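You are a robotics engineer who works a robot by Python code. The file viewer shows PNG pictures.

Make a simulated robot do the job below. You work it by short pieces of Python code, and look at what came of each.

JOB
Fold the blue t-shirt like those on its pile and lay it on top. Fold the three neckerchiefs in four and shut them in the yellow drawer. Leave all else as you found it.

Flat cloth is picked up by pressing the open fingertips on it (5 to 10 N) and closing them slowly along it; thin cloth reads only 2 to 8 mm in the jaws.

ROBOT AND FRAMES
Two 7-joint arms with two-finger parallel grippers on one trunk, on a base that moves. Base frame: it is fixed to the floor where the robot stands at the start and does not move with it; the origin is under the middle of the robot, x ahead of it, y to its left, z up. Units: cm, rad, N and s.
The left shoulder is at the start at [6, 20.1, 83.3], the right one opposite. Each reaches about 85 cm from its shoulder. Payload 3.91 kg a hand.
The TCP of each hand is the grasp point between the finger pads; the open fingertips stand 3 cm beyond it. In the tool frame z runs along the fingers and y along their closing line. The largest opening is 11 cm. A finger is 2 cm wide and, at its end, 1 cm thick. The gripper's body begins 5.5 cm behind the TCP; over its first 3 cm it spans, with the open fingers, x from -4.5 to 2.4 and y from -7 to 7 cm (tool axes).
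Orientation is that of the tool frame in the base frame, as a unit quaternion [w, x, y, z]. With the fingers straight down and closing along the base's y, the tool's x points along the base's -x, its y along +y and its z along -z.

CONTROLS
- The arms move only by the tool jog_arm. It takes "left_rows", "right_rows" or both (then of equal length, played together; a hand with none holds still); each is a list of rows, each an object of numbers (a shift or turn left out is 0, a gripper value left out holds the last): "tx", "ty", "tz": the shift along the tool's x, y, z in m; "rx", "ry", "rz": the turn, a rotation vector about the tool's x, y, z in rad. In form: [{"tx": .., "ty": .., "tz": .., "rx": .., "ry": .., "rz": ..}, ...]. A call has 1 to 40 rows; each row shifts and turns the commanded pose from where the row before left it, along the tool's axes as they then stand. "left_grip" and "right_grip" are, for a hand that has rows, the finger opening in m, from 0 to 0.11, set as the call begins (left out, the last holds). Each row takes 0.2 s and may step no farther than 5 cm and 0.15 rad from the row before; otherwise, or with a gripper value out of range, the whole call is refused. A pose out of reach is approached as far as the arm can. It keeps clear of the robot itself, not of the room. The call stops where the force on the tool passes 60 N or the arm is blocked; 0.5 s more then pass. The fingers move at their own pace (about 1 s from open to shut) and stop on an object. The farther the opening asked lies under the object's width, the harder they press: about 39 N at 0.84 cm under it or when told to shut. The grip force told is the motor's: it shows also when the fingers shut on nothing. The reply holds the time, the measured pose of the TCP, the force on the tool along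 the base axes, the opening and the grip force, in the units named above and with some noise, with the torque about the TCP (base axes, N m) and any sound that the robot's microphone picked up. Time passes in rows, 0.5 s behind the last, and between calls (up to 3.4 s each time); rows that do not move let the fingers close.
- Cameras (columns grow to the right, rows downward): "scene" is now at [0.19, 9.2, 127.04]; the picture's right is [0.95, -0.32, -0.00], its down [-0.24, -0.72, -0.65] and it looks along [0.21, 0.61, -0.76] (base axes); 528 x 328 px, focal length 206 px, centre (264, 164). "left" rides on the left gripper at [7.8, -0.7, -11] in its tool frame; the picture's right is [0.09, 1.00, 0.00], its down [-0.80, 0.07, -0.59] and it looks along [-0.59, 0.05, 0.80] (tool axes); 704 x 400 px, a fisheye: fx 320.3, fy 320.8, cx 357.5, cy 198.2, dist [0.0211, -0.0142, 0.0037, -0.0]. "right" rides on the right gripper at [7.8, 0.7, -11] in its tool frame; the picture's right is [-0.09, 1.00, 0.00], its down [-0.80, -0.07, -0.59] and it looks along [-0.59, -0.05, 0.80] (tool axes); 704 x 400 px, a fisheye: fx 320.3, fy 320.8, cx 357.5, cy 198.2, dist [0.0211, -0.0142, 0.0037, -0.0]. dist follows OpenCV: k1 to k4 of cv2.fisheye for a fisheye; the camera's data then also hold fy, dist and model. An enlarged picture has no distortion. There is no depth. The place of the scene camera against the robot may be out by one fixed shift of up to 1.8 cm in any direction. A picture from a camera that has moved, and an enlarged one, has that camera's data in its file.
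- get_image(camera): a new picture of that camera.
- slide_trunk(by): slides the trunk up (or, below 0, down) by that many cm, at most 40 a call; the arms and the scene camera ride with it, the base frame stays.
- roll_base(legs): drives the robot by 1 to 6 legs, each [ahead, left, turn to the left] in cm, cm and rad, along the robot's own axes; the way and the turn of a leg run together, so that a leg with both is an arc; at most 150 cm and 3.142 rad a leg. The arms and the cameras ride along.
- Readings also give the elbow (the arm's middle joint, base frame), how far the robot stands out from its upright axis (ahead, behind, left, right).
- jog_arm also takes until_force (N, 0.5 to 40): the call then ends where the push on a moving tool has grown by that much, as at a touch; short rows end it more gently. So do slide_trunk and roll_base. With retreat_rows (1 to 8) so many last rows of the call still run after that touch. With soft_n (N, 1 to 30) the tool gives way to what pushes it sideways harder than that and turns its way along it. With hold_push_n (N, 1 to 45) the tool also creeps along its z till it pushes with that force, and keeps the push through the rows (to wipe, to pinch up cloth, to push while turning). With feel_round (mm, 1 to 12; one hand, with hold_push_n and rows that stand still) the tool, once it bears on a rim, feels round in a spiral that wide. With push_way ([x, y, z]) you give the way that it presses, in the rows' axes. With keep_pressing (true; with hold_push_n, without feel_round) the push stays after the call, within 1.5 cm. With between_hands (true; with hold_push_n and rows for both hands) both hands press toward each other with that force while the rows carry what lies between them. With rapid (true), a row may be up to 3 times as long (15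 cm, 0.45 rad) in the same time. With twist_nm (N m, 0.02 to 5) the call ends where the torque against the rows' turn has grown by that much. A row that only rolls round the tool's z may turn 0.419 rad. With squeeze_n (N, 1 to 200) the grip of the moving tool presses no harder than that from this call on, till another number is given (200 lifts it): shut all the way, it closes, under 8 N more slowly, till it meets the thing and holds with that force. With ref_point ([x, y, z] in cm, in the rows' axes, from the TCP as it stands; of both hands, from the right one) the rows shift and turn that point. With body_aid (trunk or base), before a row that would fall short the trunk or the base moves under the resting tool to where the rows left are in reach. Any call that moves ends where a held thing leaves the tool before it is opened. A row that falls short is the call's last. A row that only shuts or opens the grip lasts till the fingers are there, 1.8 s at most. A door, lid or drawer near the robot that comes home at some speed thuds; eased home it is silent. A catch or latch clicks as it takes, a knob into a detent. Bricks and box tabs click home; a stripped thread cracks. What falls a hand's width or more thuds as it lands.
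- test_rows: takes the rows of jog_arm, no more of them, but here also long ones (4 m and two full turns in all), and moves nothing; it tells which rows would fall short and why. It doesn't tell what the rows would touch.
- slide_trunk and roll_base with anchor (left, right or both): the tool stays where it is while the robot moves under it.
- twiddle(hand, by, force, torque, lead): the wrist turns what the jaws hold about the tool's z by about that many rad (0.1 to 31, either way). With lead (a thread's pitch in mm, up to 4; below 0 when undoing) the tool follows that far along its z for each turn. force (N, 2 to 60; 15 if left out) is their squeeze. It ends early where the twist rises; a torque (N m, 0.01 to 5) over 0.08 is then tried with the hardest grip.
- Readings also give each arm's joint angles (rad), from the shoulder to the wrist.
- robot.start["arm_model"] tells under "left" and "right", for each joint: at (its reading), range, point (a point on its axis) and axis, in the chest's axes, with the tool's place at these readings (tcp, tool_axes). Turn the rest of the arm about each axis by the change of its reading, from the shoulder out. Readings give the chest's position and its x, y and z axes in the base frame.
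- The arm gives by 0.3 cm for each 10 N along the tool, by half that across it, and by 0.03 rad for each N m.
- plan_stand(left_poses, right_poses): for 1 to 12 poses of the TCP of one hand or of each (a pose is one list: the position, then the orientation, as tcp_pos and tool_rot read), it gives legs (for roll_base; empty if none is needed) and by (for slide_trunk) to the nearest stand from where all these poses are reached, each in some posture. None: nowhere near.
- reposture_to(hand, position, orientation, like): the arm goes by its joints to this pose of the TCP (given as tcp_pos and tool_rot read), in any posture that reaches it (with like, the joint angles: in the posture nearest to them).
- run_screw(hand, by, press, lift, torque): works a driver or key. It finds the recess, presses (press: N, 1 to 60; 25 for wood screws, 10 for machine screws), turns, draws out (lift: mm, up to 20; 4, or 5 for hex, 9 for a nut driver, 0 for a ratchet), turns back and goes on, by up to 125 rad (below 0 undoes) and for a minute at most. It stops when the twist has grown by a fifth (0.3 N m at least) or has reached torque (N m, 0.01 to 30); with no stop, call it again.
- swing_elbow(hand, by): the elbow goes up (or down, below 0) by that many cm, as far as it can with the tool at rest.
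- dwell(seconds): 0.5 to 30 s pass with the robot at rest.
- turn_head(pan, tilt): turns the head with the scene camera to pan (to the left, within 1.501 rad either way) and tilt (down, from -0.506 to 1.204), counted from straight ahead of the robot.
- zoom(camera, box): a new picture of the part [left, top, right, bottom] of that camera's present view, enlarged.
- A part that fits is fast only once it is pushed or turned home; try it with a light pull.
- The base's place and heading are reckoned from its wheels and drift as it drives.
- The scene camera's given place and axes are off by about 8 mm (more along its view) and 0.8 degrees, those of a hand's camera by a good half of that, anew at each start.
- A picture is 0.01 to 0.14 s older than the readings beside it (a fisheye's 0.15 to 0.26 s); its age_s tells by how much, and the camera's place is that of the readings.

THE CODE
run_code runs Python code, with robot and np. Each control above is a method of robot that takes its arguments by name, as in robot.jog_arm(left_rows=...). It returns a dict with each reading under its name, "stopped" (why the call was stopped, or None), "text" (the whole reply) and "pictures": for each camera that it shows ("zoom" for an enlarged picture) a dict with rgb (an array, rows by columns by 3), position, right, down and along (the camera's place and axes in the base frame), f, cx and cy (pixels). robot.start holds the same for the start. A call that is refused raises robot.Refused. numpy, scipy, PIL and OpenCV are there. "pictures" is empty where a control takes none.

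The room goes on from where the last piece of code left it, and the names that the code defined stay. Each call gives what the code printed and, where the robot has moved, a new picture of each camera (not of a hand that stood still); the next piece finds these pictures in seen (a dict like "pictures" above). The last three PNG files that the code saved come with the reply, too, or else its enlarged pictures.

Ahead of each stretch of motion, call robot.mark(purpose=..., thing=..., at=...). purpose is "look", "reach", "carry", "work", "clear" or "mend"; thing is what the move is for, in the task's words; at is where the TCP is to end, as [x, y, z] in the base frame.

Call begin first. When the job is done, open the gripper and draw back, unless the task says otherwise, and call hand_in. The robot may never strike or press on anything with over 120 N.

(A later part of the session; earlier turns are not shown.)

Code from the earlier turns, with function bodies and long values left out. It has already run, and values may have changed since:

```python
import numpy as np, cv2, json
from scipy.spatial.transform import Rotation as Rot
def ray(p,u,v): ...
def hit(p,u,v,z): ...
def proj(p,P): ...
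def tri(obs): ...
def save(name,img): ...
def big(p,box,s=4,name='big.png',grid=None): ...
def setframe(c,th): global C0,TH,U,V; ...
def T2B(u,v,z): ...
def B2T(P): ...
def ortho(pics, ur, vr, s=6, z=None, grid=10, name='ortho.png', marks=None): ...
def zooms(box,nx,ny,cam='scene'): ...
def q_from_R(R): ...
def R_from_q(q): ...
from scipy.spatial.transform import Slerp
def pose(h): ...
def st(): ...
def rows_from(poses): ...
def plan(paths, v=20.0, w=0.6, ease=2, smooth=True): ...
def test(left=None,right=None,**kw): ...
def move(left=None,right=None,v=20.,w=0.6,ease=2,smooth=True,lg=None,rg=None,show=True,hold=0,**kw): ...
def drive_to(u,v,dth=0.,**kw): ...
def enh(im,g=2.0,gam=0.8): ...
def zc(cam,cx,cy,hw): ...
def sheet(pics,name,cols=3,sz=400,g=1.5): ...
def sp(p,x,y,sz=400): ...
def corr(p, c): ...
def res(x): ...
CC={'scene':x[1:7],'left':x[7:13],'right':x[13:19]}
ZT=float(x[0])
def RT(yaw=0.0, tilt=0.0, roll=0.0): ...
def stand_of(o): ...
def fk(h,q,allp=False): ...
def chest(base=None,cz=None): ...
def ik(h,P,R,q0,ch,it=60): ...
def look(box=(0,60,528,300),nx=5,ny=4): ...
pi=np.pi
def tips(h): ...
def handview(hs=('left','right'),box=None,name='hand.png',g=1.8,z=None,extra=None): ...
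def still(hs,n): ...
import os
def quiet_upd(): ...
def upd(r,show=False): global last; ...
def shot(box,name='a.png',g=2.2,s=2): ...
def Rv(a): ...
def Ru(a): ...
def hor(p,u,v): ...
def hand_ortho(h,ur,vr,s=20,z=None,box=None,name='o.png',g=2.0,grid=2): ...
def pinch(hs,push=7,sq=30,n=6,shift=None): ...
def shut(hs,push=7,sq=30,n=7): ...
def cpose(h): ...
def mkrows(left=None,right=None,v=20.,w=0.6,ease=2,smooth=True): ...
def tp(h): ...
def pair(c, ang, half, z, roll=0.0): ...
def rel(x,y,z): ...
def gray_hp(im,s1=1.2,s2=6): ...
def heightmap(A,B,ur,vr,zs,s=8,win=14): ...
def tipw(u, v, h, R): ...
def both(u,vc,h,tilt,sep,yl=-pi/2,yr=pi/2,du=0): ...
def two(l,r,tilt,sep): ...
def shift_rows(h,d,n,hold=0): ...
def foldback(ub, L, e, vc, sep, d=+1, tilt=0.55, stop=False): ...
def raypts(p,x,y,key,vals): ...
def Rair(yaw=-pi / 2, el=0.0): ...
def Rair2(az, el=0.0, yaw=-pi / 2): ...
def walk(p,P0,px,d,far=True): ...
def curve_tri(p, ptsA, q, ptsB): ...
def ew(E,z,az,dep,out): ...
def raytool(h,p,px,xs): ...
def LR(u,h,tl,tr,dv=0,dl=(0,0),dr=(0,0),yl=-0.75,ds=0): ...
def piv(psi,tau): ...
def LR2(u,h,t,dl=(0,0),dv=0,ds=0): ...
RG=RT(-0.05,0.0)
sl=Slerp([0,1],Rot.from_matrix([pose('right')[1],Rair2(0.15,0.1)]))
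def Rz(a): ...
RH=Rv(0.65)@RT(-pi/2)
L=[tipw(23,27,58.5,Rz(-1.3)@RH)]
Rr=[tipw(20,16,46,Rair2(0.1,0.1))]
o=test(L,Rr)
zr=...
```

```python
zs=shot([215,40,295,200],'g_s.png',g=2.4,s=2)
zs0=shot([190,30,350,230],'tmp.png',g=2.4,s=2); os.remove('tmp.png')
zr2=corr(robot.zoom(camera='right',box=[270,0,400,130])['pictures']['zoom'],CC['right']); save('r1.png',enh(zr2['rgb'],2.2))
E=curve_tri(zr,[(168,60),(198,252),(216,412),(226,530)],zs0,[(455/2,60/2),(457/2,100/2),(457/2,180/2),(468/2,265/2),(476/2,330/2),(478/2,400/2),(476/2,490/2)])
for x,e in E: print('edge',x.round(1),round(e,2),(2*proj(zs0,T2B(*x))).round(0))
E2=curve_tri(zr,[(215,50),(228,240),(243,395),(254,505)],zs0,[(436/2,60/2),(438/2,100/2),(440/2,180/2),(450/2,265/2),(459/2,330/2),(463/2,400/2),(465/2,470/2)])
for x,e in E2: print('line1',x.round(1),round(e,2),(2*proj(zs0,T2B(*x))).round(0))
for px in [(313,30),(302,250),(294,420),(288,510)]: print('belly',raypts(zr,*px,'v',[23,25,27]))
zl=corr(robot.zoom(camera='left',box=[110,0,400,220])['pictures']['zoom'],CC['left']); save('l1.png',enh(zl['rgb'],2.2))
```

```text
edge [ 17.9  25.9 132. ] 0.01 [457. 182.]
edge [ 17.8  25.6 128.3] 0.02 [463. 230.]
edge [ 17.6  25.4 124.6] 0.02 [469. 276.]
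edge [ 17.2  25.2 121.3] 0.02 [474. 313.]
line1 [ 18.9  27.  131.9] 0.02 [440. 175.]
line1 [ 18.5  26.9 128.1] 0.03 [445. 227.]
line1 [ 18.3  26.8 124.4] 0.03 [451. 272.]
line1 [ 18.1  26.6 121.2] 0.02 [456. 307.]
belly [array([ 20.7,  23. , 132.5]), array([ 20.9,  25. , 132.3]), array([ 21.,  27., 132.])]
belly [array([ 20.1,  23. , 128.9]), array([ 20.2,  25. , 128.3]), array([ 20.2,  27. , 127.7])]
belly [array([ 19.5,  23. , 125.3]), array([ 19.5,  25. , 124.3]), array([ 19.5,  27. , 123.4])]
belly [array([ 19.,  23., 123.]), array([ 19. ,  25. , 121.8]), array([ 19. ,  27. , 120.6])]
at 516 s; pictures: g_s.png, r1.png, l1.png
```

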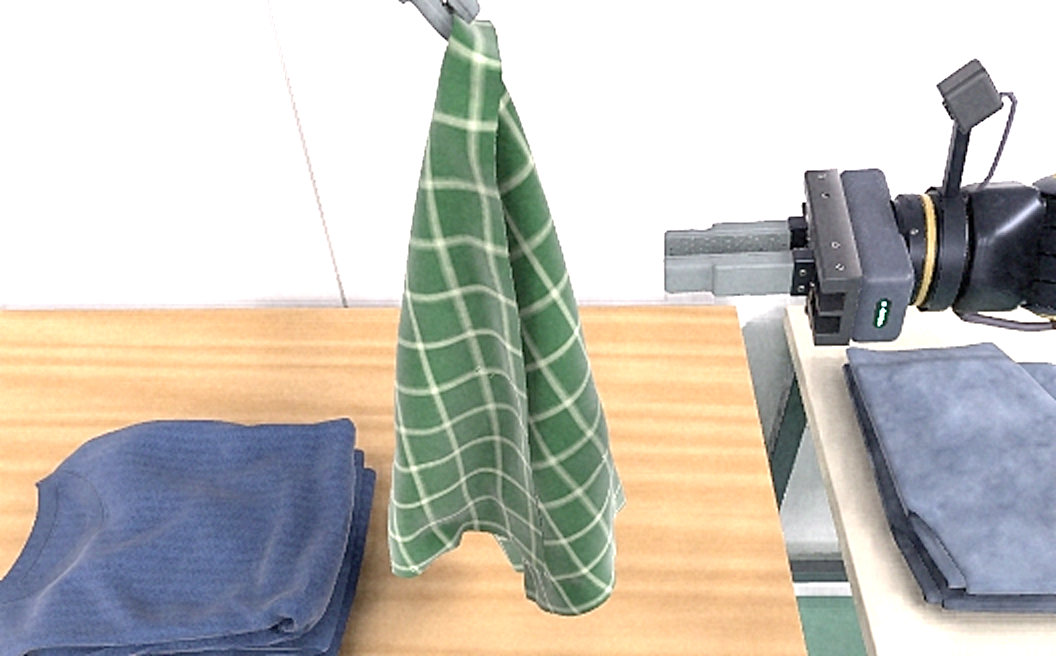

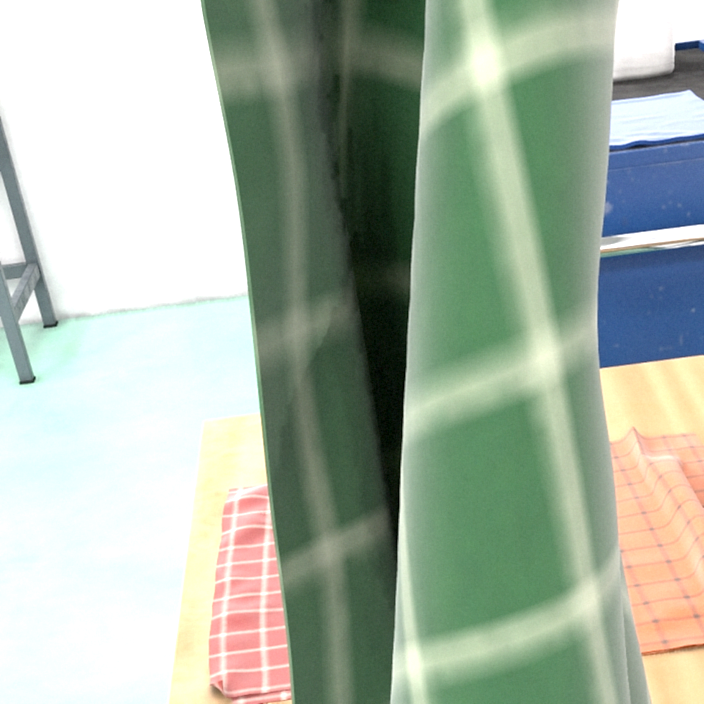

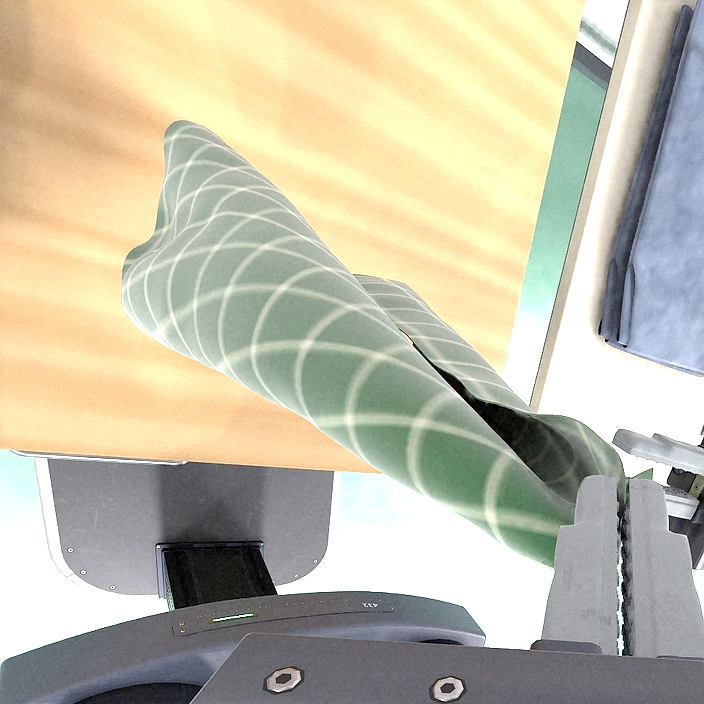

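```python
print(raypts(zs0,476/2,490/2,'z',[99,100,101,102]),raypts(zs0,478/2,400/2,'z',[108,110,112]))
az=0.38; d=np.array([np.sin(az),np.cos(az)]); n=np.array([np.cos(az),-np.sin(az)])
E0=np.array([17.8,25.6])
Rr=[tipw(*(E0-4*d+0.0*n),48.4,Rair2(az,0.1)),tipw(*(E0+2.4*d+0.15*n),48.2,Rair2(az,0.1))]
o=test(None,Rr)
move(None,Rr,v=7,hold=1)
hv=handview(('right',),box=[260,30,460,230]); zr=hv['right']
zs=shot([215,40,295,200],'g_s.png',g=2.4,s=2)
```

```text
[array([15.8, 25.9, 99. ]), array([ 15.1,  25.8, 100. ]), array([ 14.5,  25.8, 101. ]), array([ 13.8,  25.7, 102. ])] [array([ 20.1,  25.4, 108. ]), array([ 18.3,  25.3, 110. ]), array([ 16.5,  25.2, 112. ])]
TEST(4 rows): every row is in reach
  > stops so far: 1
t=519.3 base(u,v)=[-30.   24.5] head=-0.006 chest z=113.2
  left uvz [ 22.5  28.8 141. ] z-ax [ 0.16 -0.58 -0.8 ] y-ax [ 0.21 -0.77  0.6 ] w 0.2 gf 39.0 F [-0.6, -1.3, -0.6] q [-0.047, 0.675, 1.065, 0.639, -0.546, 1.724, -2.189]
  right uvz [ 17.7  25.  128.6] z-ax [ 0.36  0.93 -0.09] y-ax [ 0.93 -0.37  0.  ] w 1.65 gf 0.0 F [-0.3, -0.1, 0.4] q [0.145, 0.297, 0.443, 1.874, 1.415, 0.721, 1.037]
at 521 s; pictures: scene, right, hand.png, g_s.png
```

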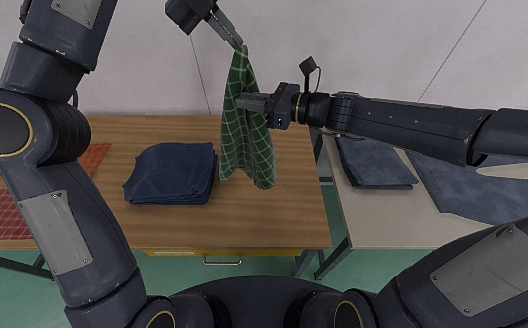

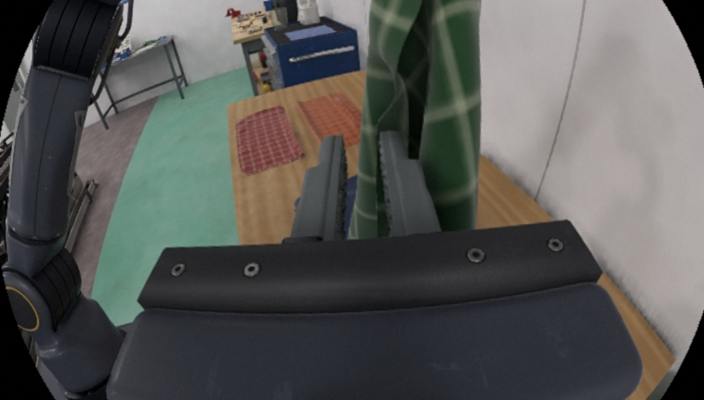

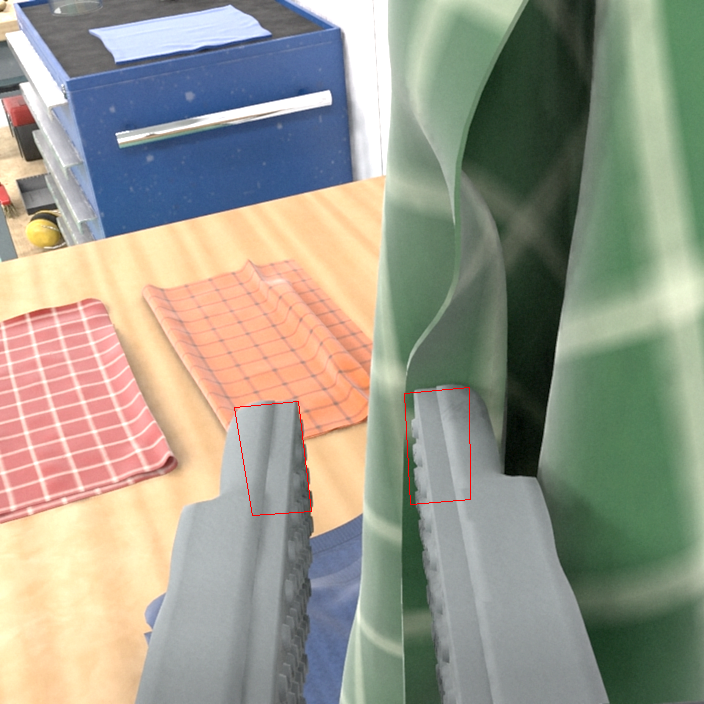

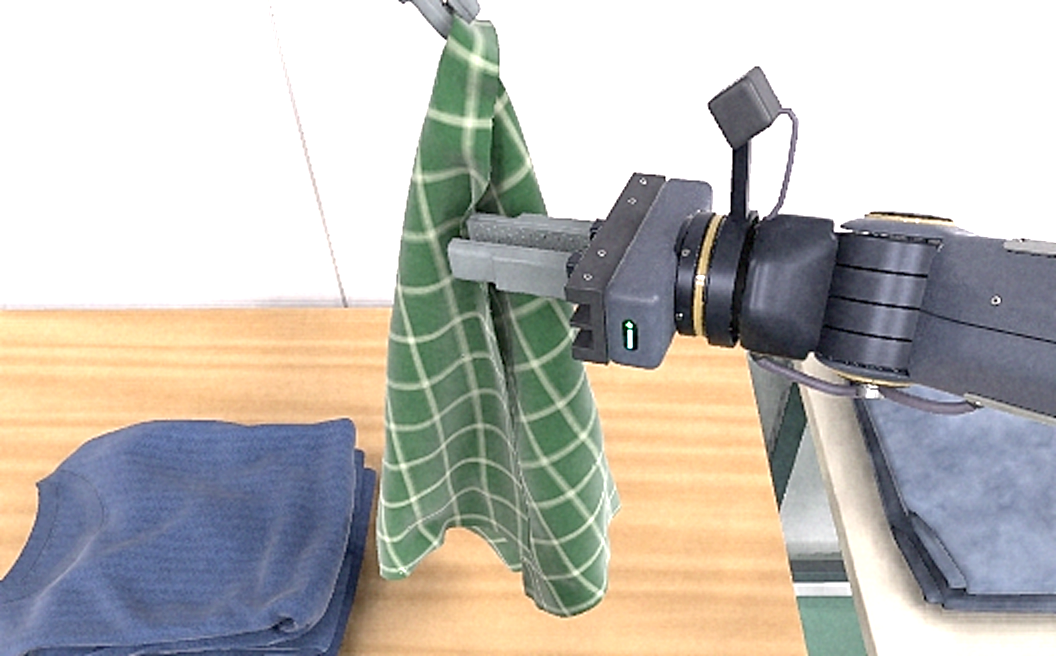

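```python
robot.mark(purpose='mend',thing='green neckerchief',at=pose('right')[0].tolist())
Rr=[tipw(*(E0-0.8*d+0.9*n),48.4,Rair2(az,0.1))]
move(None,Rr,v=5,hold=3)
hv=handview(('right',),box=[260,30,460,230]); zr=hv['right']
zs=shot([215,40,295,200],'g_s.png',g=2.4,s=2)
```

```text
> stops so far: 1
t=523.6 base(u,v)=[-30.   24.5] head=-0.006 chest z=113.2
  left uvz [ 22.5  28.8 141. ] z-ax [ 0.16 -0.58 -0.8 ] y-ax [ 0.21 -0.77  0.6 ] w 0.2 gf 39.1 F [-0.4, -1.6, -0.8] q [-0.047, 0.675, 1.065, 0.639, -0.546, 1.724, -2.189]
  right uvz [ 17.2  21.7 128.8] z-ax [ 0.37  0.92 -0.1 ] y-ax [ 0.93 -0.37 -0.01] w 1.65 gf 0.0 F [-0.3, -0.4, 0.4] q [0.206, 0.236, 0.407, 1.89, 1.368, 0.813, 1.086]
at 525 s; pictures: scene, right, hand.png, g_s.png
```

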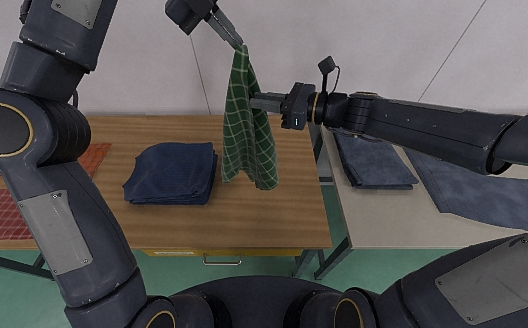

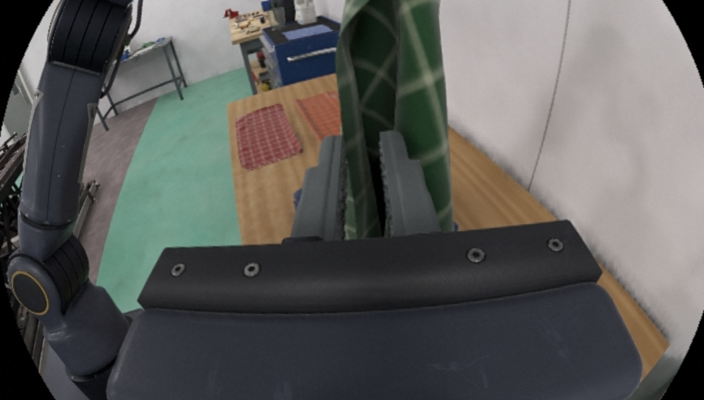

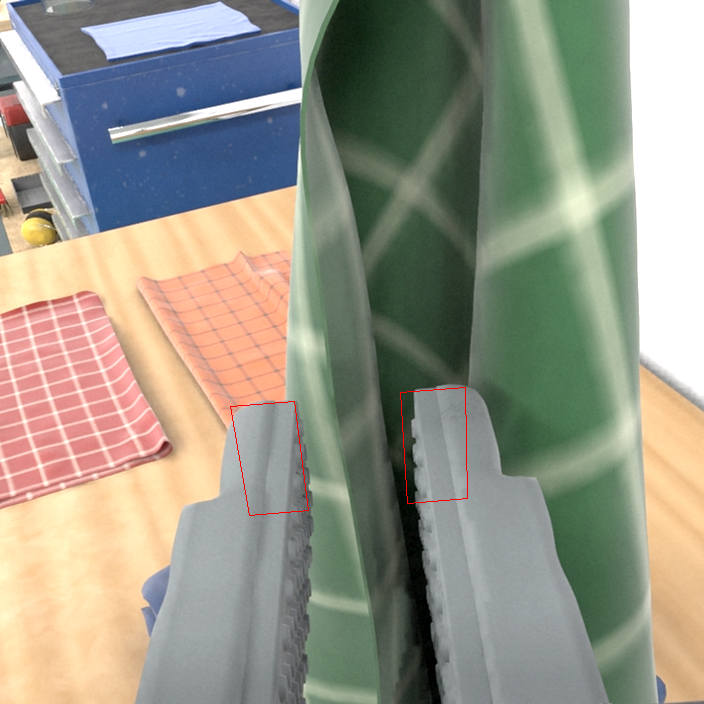

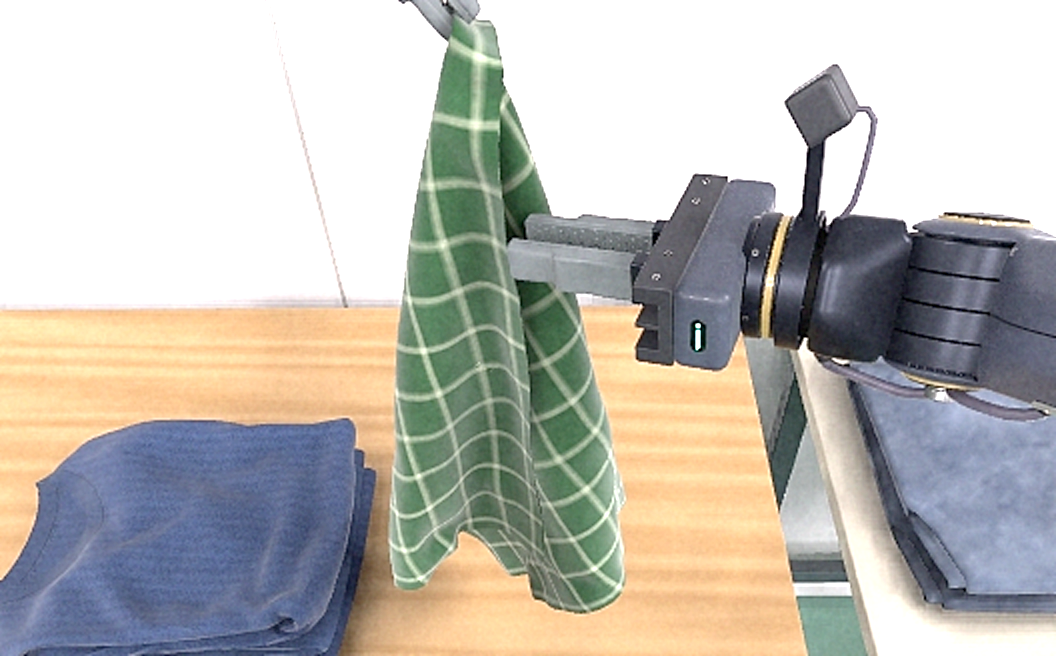

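```python
robot.mark(purpose='reach',thing='green neckerchief',at=tipw(15,27,21,Rair2(0.38,0.1))[0].tolist())
Rr=[tipw(*(E0+2.2*d+0.75*n),48.2,Rair2(az,0.1))]
move(None,Rr,v=4,hold=1)
hv=handview(('right',),box=[260,30,460,230]); zr=hv['right']
zs=shot([215,40,295,200],'g_s.png',g=2.4,s=2)
```

```text
> stops so far: 1
t=527.6 base(u,v)=[-30.   24.5] head=-0.006 chest z=113.2
  left uvz [ 22.5  28.8 141. ] z-ax [ 0.16 -0.58 -0.8 ] y-ax [ 0.21 -0.77  0.6 ] w 0.2 gf 39.5 F [-0.4, -1.3, -0.5] q [-0.047, 0.675, 1.065, 0.639, -0.546, 1.724, -2.189]
  right uvz [ 18.2  24.7 128.6] z-ax [ 0.37  0.92 -0.1 ] y-ax [ 0.93 -0.37  0.  ] w 1.65 gf 0.1 F [-0.2, -0.3, 0.1] q [0.143, 0.3, 0.433, 1.857, 1.391, 0.721, 1.059]
at 528 s; pictures: scene, right, hand.png, g_s.png
```

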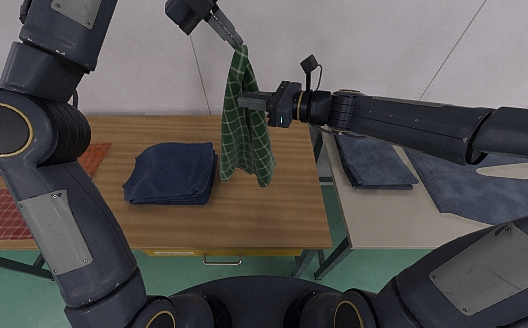

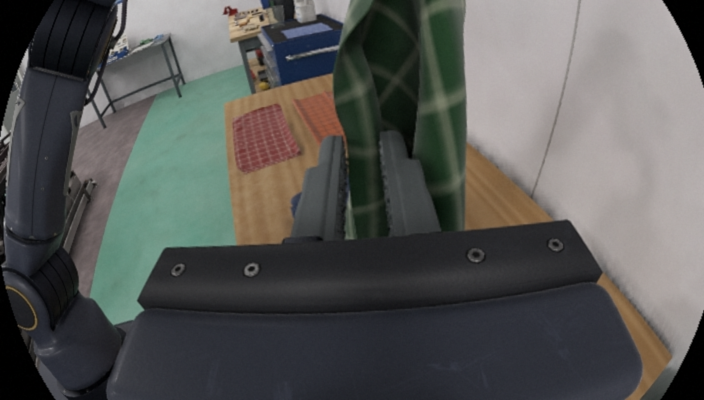

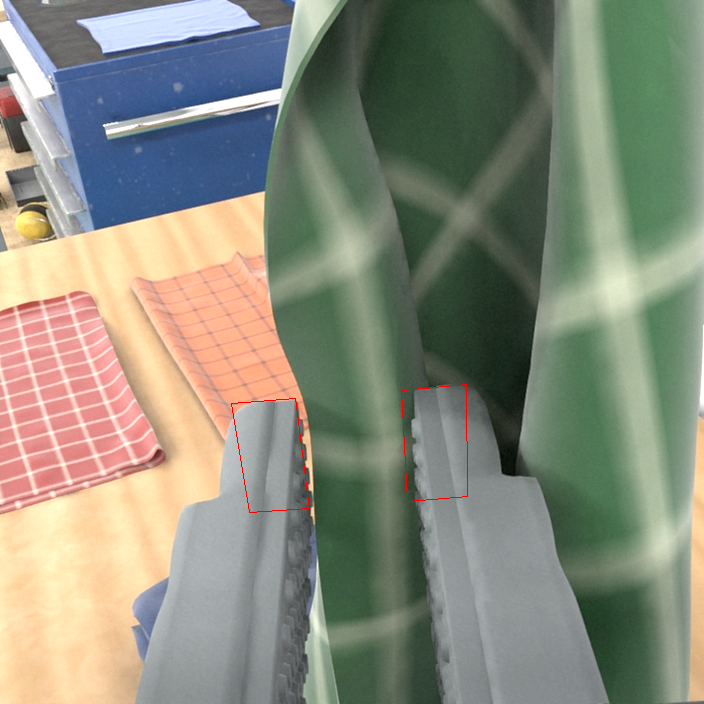

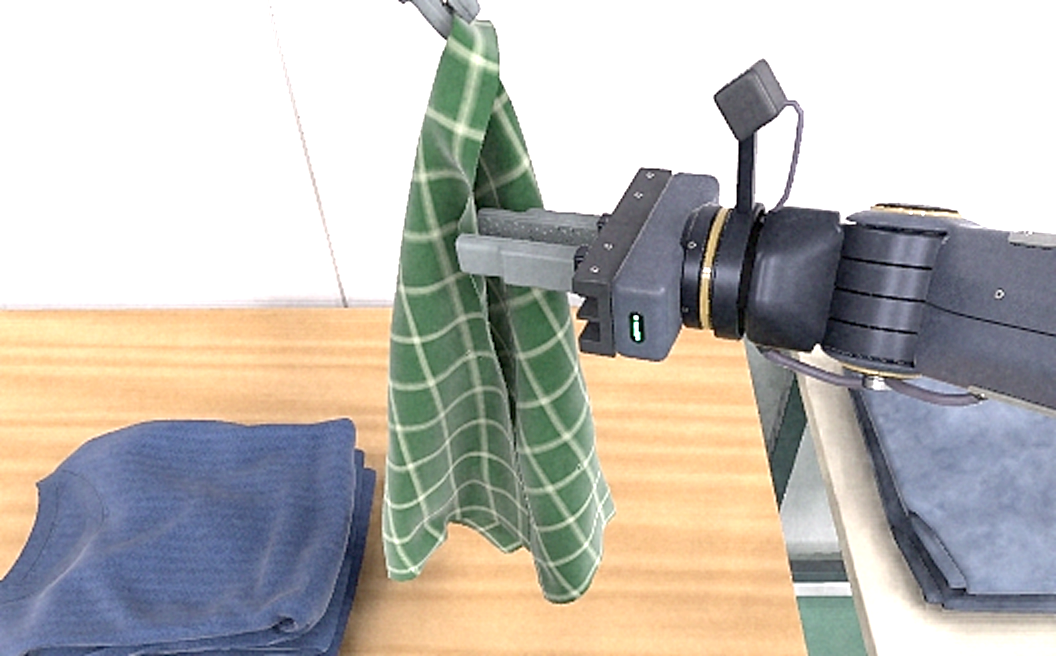

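```python
Rr=[tipw(*(E0+2.2*d+0.55*n),51.3,Rair2(az,0.1)),tipw(*(E0+3.4*d+0.6*n),52.4,Rair2(az,0.1))]
move(None,Rr,v=4,hold=2,rg=2.3)
hv=handview(('right',),box=[260,30,460,230]); zr=hv['right']
zs=shot([215,40,295,200],'g_s.png',g=2.4,s=2)
```

```text
> stops so far: 1
t=530.3 base(u,v)=[-30.   24.5] head=-0.006 chest z=113.2
  left uvz [ 22.5  28.8 141. ] z-ax [ 0.16 -0.58 -0.8 ] y-ax [ 0.21 -0.77  0.6 ] w 0.2 gf 39.4 F [-0.3, -1.5, -0.8] q [-0.047, 0.675, 1.065, 0.639, -0.546, 1.724, -2.189]
  right uvz [ 18.5  25.8 132.8] z-ax [ 0.37  0.92 -0.09] y-ax [ 0.93 -0.37 -0.  ] w 2.35 gf 0.2 F [-0.5, -0.2, 0.2] q [0.084, 0.269, 0.44, 1.768, 1.306, 0.695, 1.241]
at 532 s; pictures: scene, right, hand.png, g_s.png
```

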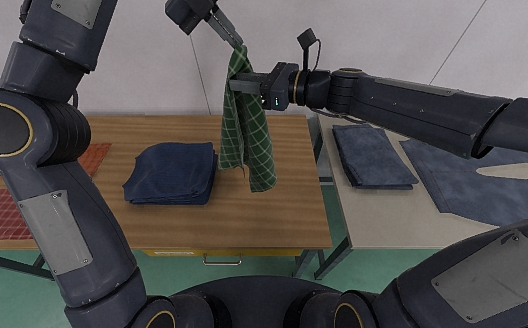

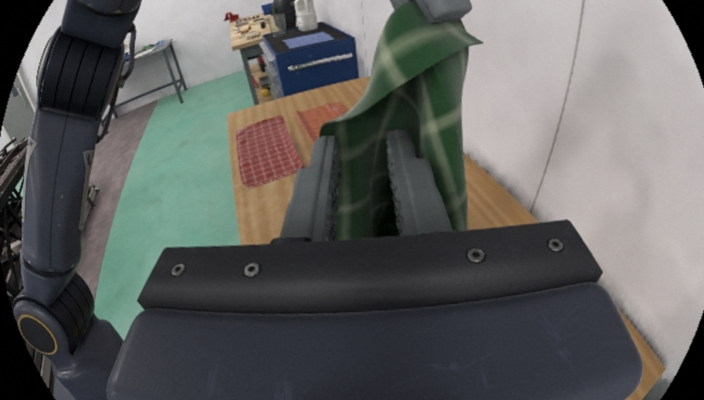

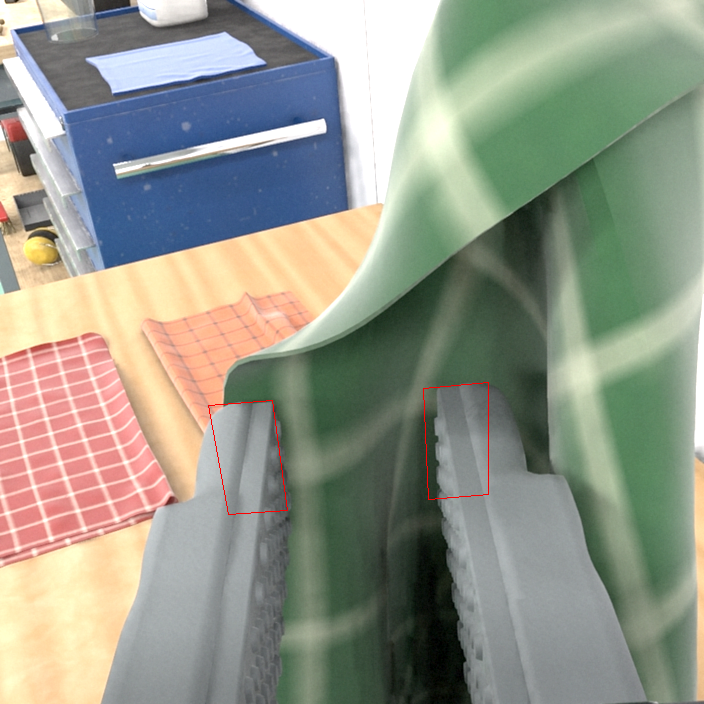

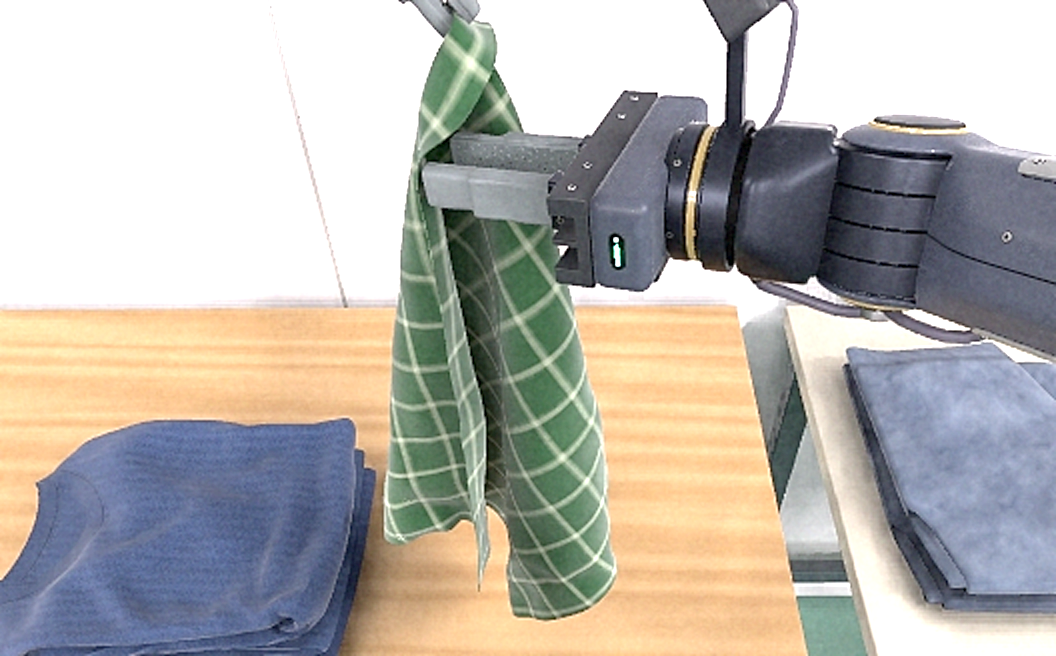

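```python
robot.mark(purpose='mend',thing='green neckerchief',at=pose('right')[0].tolist())
Rr=[tipw(*(E0-0.3*d+0.6*n),52.0,Rair2(az,0.1)),tipw(*(E0-1.2*d-0.5*n),51.4,Rair2(az,0.1))]
move(None,Rr,v=5,hold=0,show=False)
upd(robot.jog_arm(**still(['right'],4),right_grip=0.05),show=True)
hv=handview(('right',),box=[250,10,470,230]); zr=hv['right']
zs=shot([215,40,295,200],'g_s.png',g=2.4,s=2)
```

```text
> stops so far: 1
  > stops so far: 1
t=536.4 base(u,v)=[-30.   24.5] head=-0.006 chest z=113.2
  left uvz [ 22.5  28.8 141. ] z-ax [ 0.16 -0.58 -0.8 ] y-ax [ 0.21 -0.77  0.6 ] w 0.2 gf 38.5 F [-0.4, -1.5, -0.5] q [-0.047, 0.675, 1.065, 0.639, -0.546, 1.724, -2.189]
  right uvz [ 15.8  21.8 131.8] z-ax [ 0.37  0.92 -0.1 ] y-ax [ 0.93 -0.37 -0.  ] w 5.05 gf 0.1 F [0.0, -0.2, 0.2] q [0.171, 0.155, 0.4, 1.874, 1.319, 0.817, 1.21]
at 538 s; pictures: scene, right, hand.png, g_s.png
```

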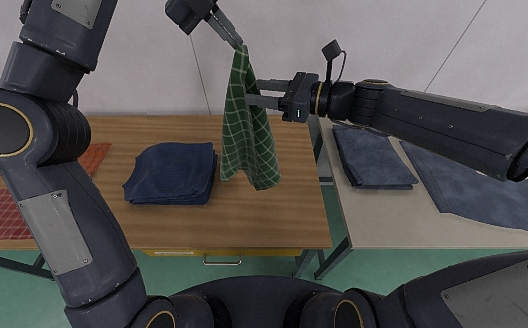

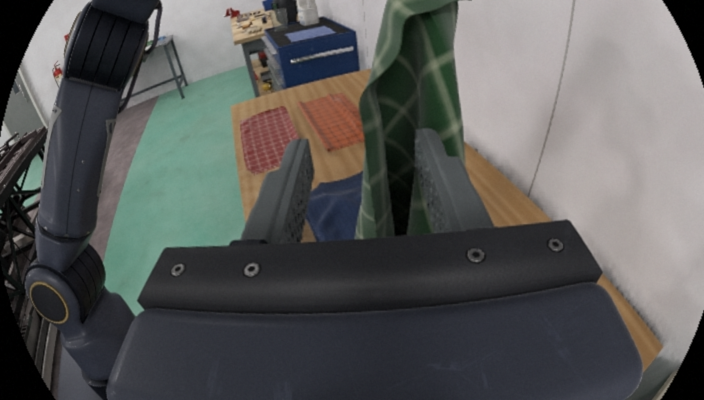

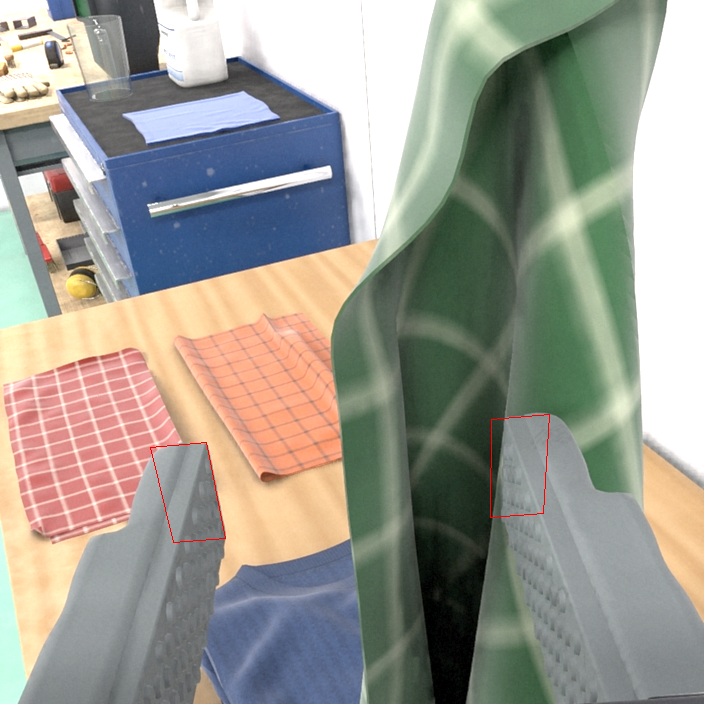

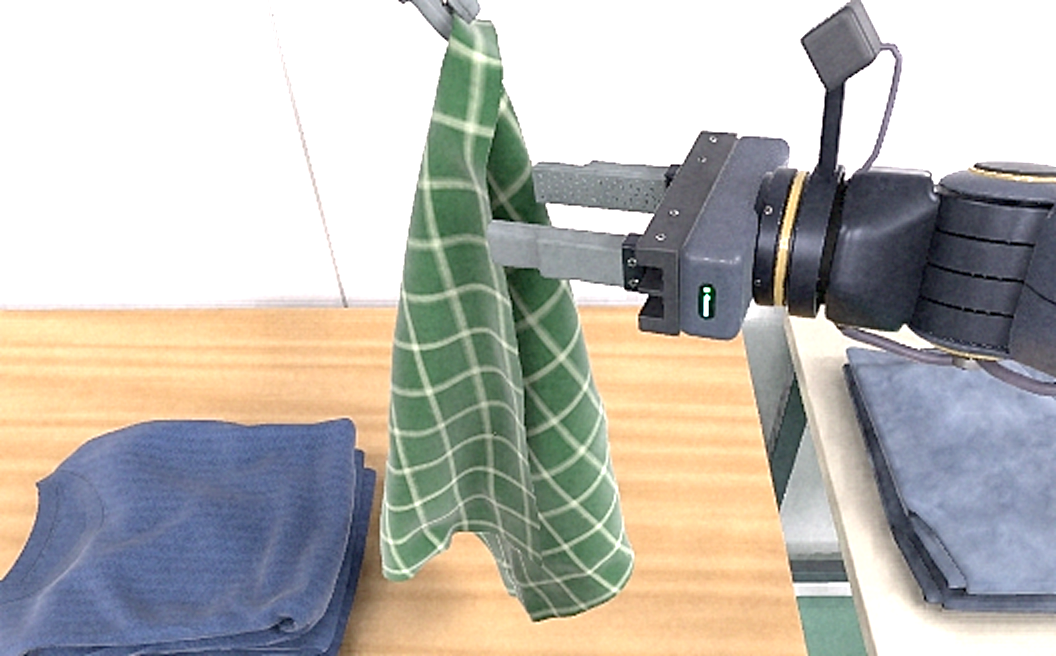

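```python
robot.mark(purpose='reach',thing='green neckerchief',at=tipw(15,27,21,Rair2(0.38,0.1))[0].tolist())
Rr=[tipw(*(E0-0.8*d-1.6*n),51.4,Rair2(az,0.1)),tipw(*(E0+3.6*d-1.65*n),51.1,Rair2(az,0.1))]
move(None,Rr,v=5,hold=0,smooth=False)
hv=handview(('right',),box=[250,10,470,230],name='h1.png')
move(None,[tipw(*(E0+3.6*d-0.6*n),51.1,Rair2(az,0.1))],v=2.5,ease=1,hold=1,rg=1.3)
hv=handview(('right',),box=[250,10,470,230]); zr=hv['right']
zs=shot([215,40,295,200],'g_s.png',g=2.4,s=2)
```

```text
> stops so far: 1
t=540.8 base(u,v)=[-30.   24.5] head=-0.006 chest z=113.2
  left uvz [ 22.5  28.8 141. ] z-ax [ 0.16 -0.58 -0.8 ] y-ax [ 0.21 -0.77  0.6 ] w 0.2 gf 39.2 F [-0.6, -1.2, -0.9] q [-0.047, 0.675, 1.065, 0.639, -0.546, 1.724, -2.189]
  right uvz [ 16.5  26.8 131.4] z-ax [ 0.36  0.93 -0.11] y-ax [ 0.93 -0.37 -0.  ] w 5.05 gf 0.0 F [-0.3, -0.1, 0.0] q [0.077, 0.244, 0.454, 1.852, 1.372, 0.668, 1.166]
  > stops so far: 1
t=542.3 base(u,v)=[-30.   24.5] head=-0.006 chest z=113.2
  left uvz [ 22.5  28.8 141. ] z-ax [ 0.16 -0.58 -0.8 ] y-ax [ 0.21 -0.77  0.6 ] w 0.2 gf 38.9 F [-0.4, -1.5, -0.8] q [-0.047, 0.675, 1.065, 0.639, -0.546, 1.724, -2.189]
  right uvz [ 17.5  26.3 131.5] z-ax [ 0.37  0.92 -0.1 ] y-ax [ 0.93 -0.37 -0.  ] w 1.3 gf 0.0 F [0.2, -0.3, 0.1] q [0.084, 0.265, 0.447, 1.824, 1.367, 0.679, 1.166]
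at 544 s; pictures: scene, right, h1.png, hand.png, g_s.png
```

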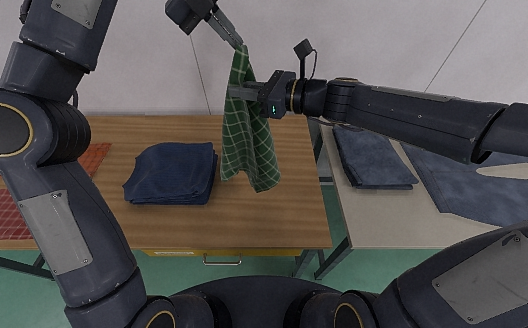

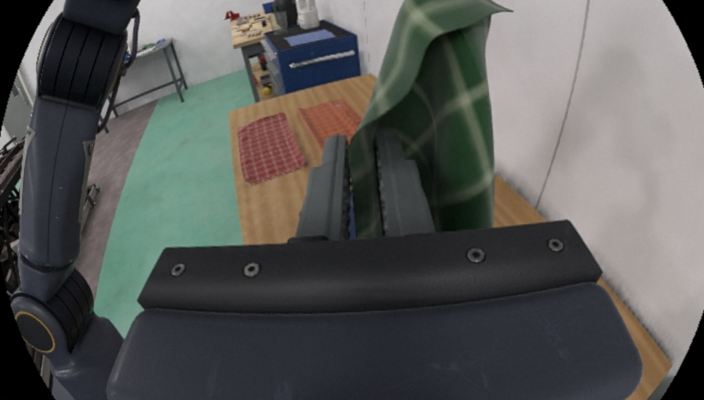

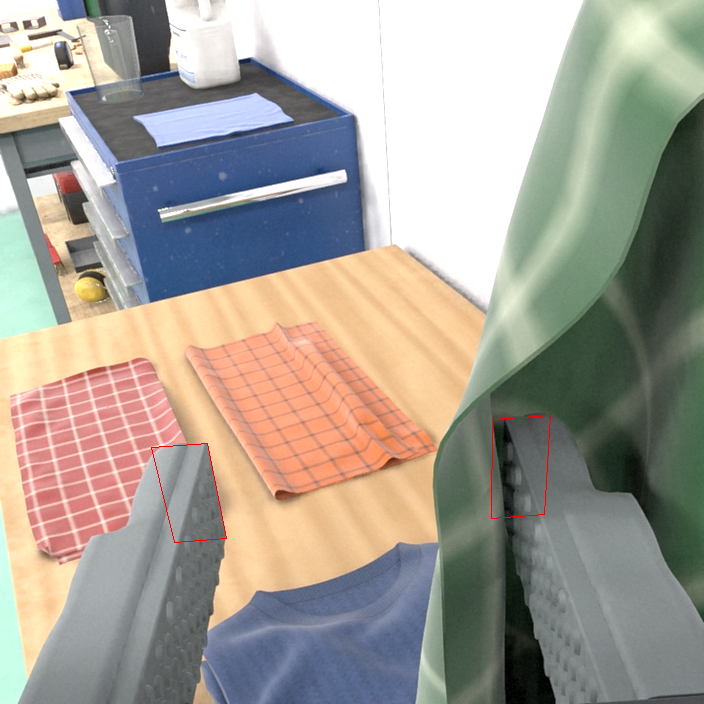

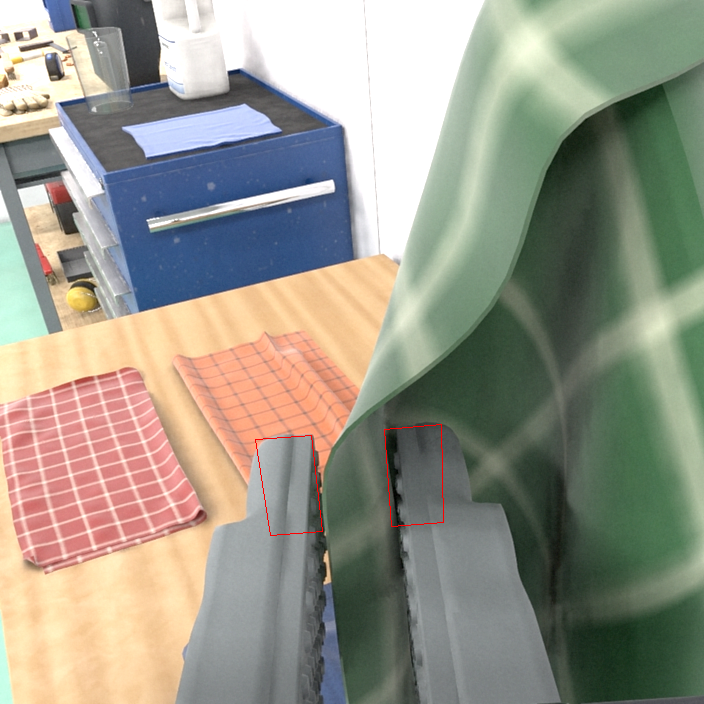

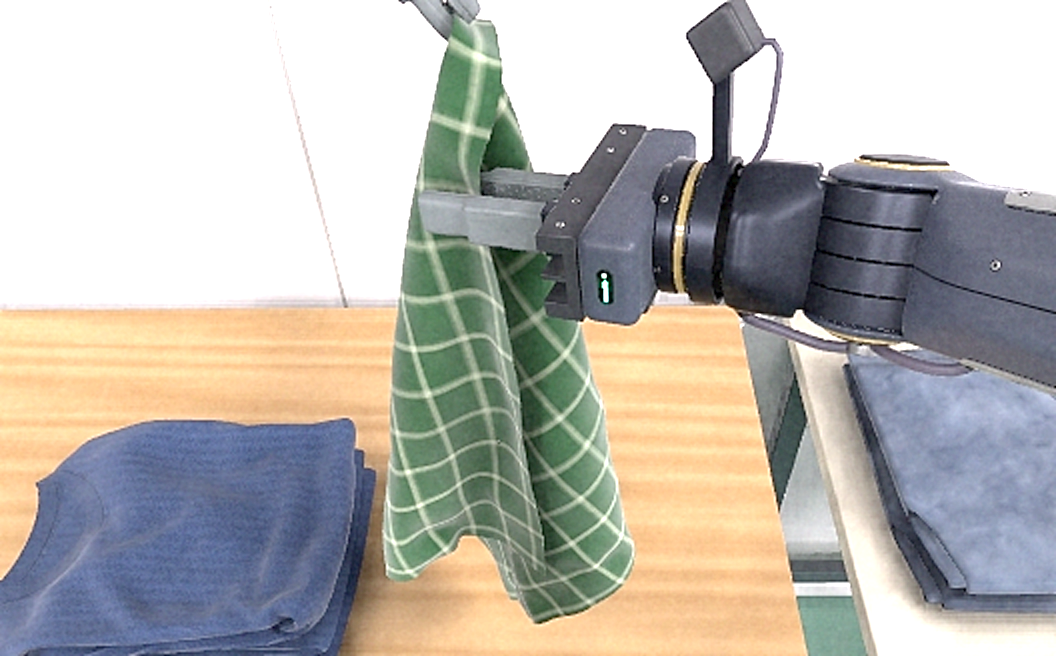

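```python
print(raypts(zs,543/2,570/2,'z',[98,99,100,101]))
Rr=[ew((17.5,25.4),124,0.4,3.7,-1.2),ew((16.8,24.9),115,0.45,3.6,-1.8),ew((15.9,24.6),104.5,0.5,3.4,-2.2)]
o=test(None,Rr)
move(None,Rr,v=8,hold=2)
hv=handview(('right',),box=[260,30,460,230]); zr=hv['right']
zs=shot([215,130,295,205],'g_s.png',g=2.4,s=2)
```

```text
[array([16.6, 24.4, 98. ]), array([15.9, 24.3, 99. ]), array([ 15.2,  24.3, 100. ]), array([ 14.5,  24.3, 101. ])]
TEST(7 rows): every row is in reach
  > stops so far: 1
t=548.1 base(u,v)=[-30.   24.5] head=-0.006 chest z=113.3
  left uvz [ 22.5  28.8 141. ] z-ax [ 0.16 -0.58 -0.8 ] y-ax [ 0.21 -0.77  0.6 ] w 0.2 gf 39.2 F [-0.3, -1.5, -0.8] q [-0.045, 0.674, 1.066, 0.642, -0.545, 1.721, -2.189]
  right uvz [ 14.3  26.1 104.7] z-ax [ 0.48  0.87 -0.09] y-ax [ 0.88 -0.48  0.  ] w 1.3 gf 0.2 F [0.1, -0.1, 0.2] q [0.204, 0.838, 0.298, 2.199, 2.094, 0.918, -0.182]
at 549 s; pictures: scene, right, hand.png, g_s.png
```

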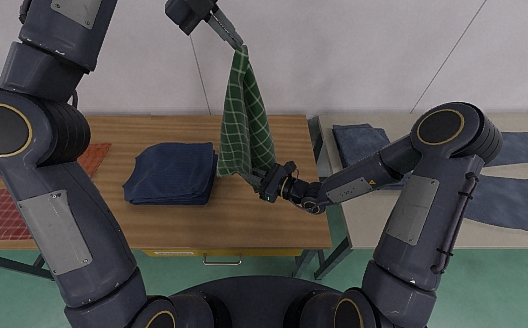

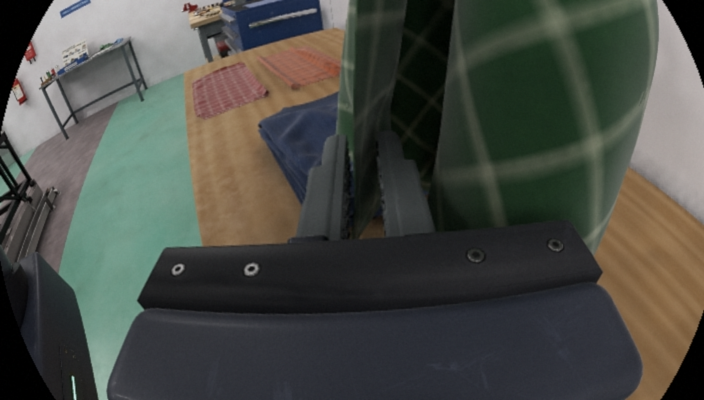

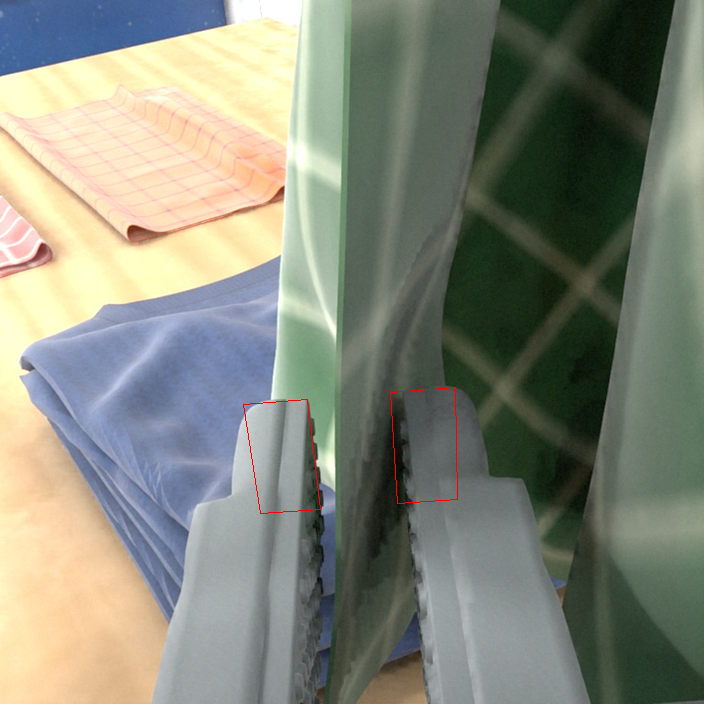

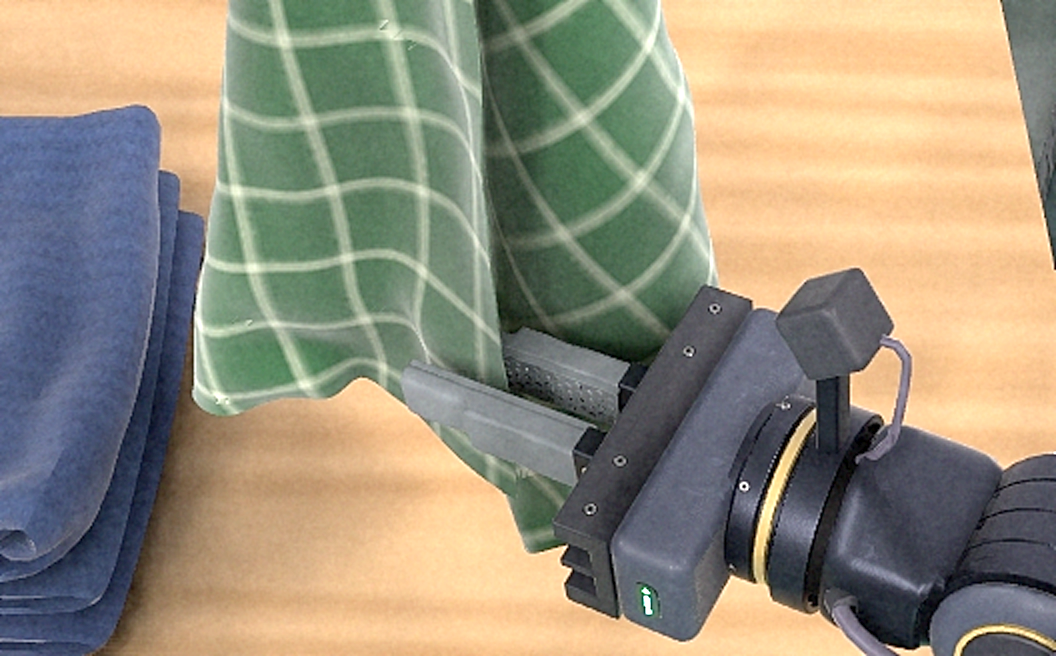

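```python
def raytool_y(h,p,px,ys):
    P,R=pose(h); o=R.T@(np.array(p['position'])-P); d=R.T@ray(p,*px)
    return [(o+d*(y-o[1])/d[1]).round(2) for y in ys]
zs=shot([240,165,265,195],'g_s.png',g=2.4,s=2)
zr2=corr(robot.zoom(camera='right',box=[300,170,420,260])['pictures']['zoom'],CC['right']); save('r1.png',enh(zr2['rgb'],2.2))
```

```text
at 549 s; pictures: g_s.png, r1.png
```

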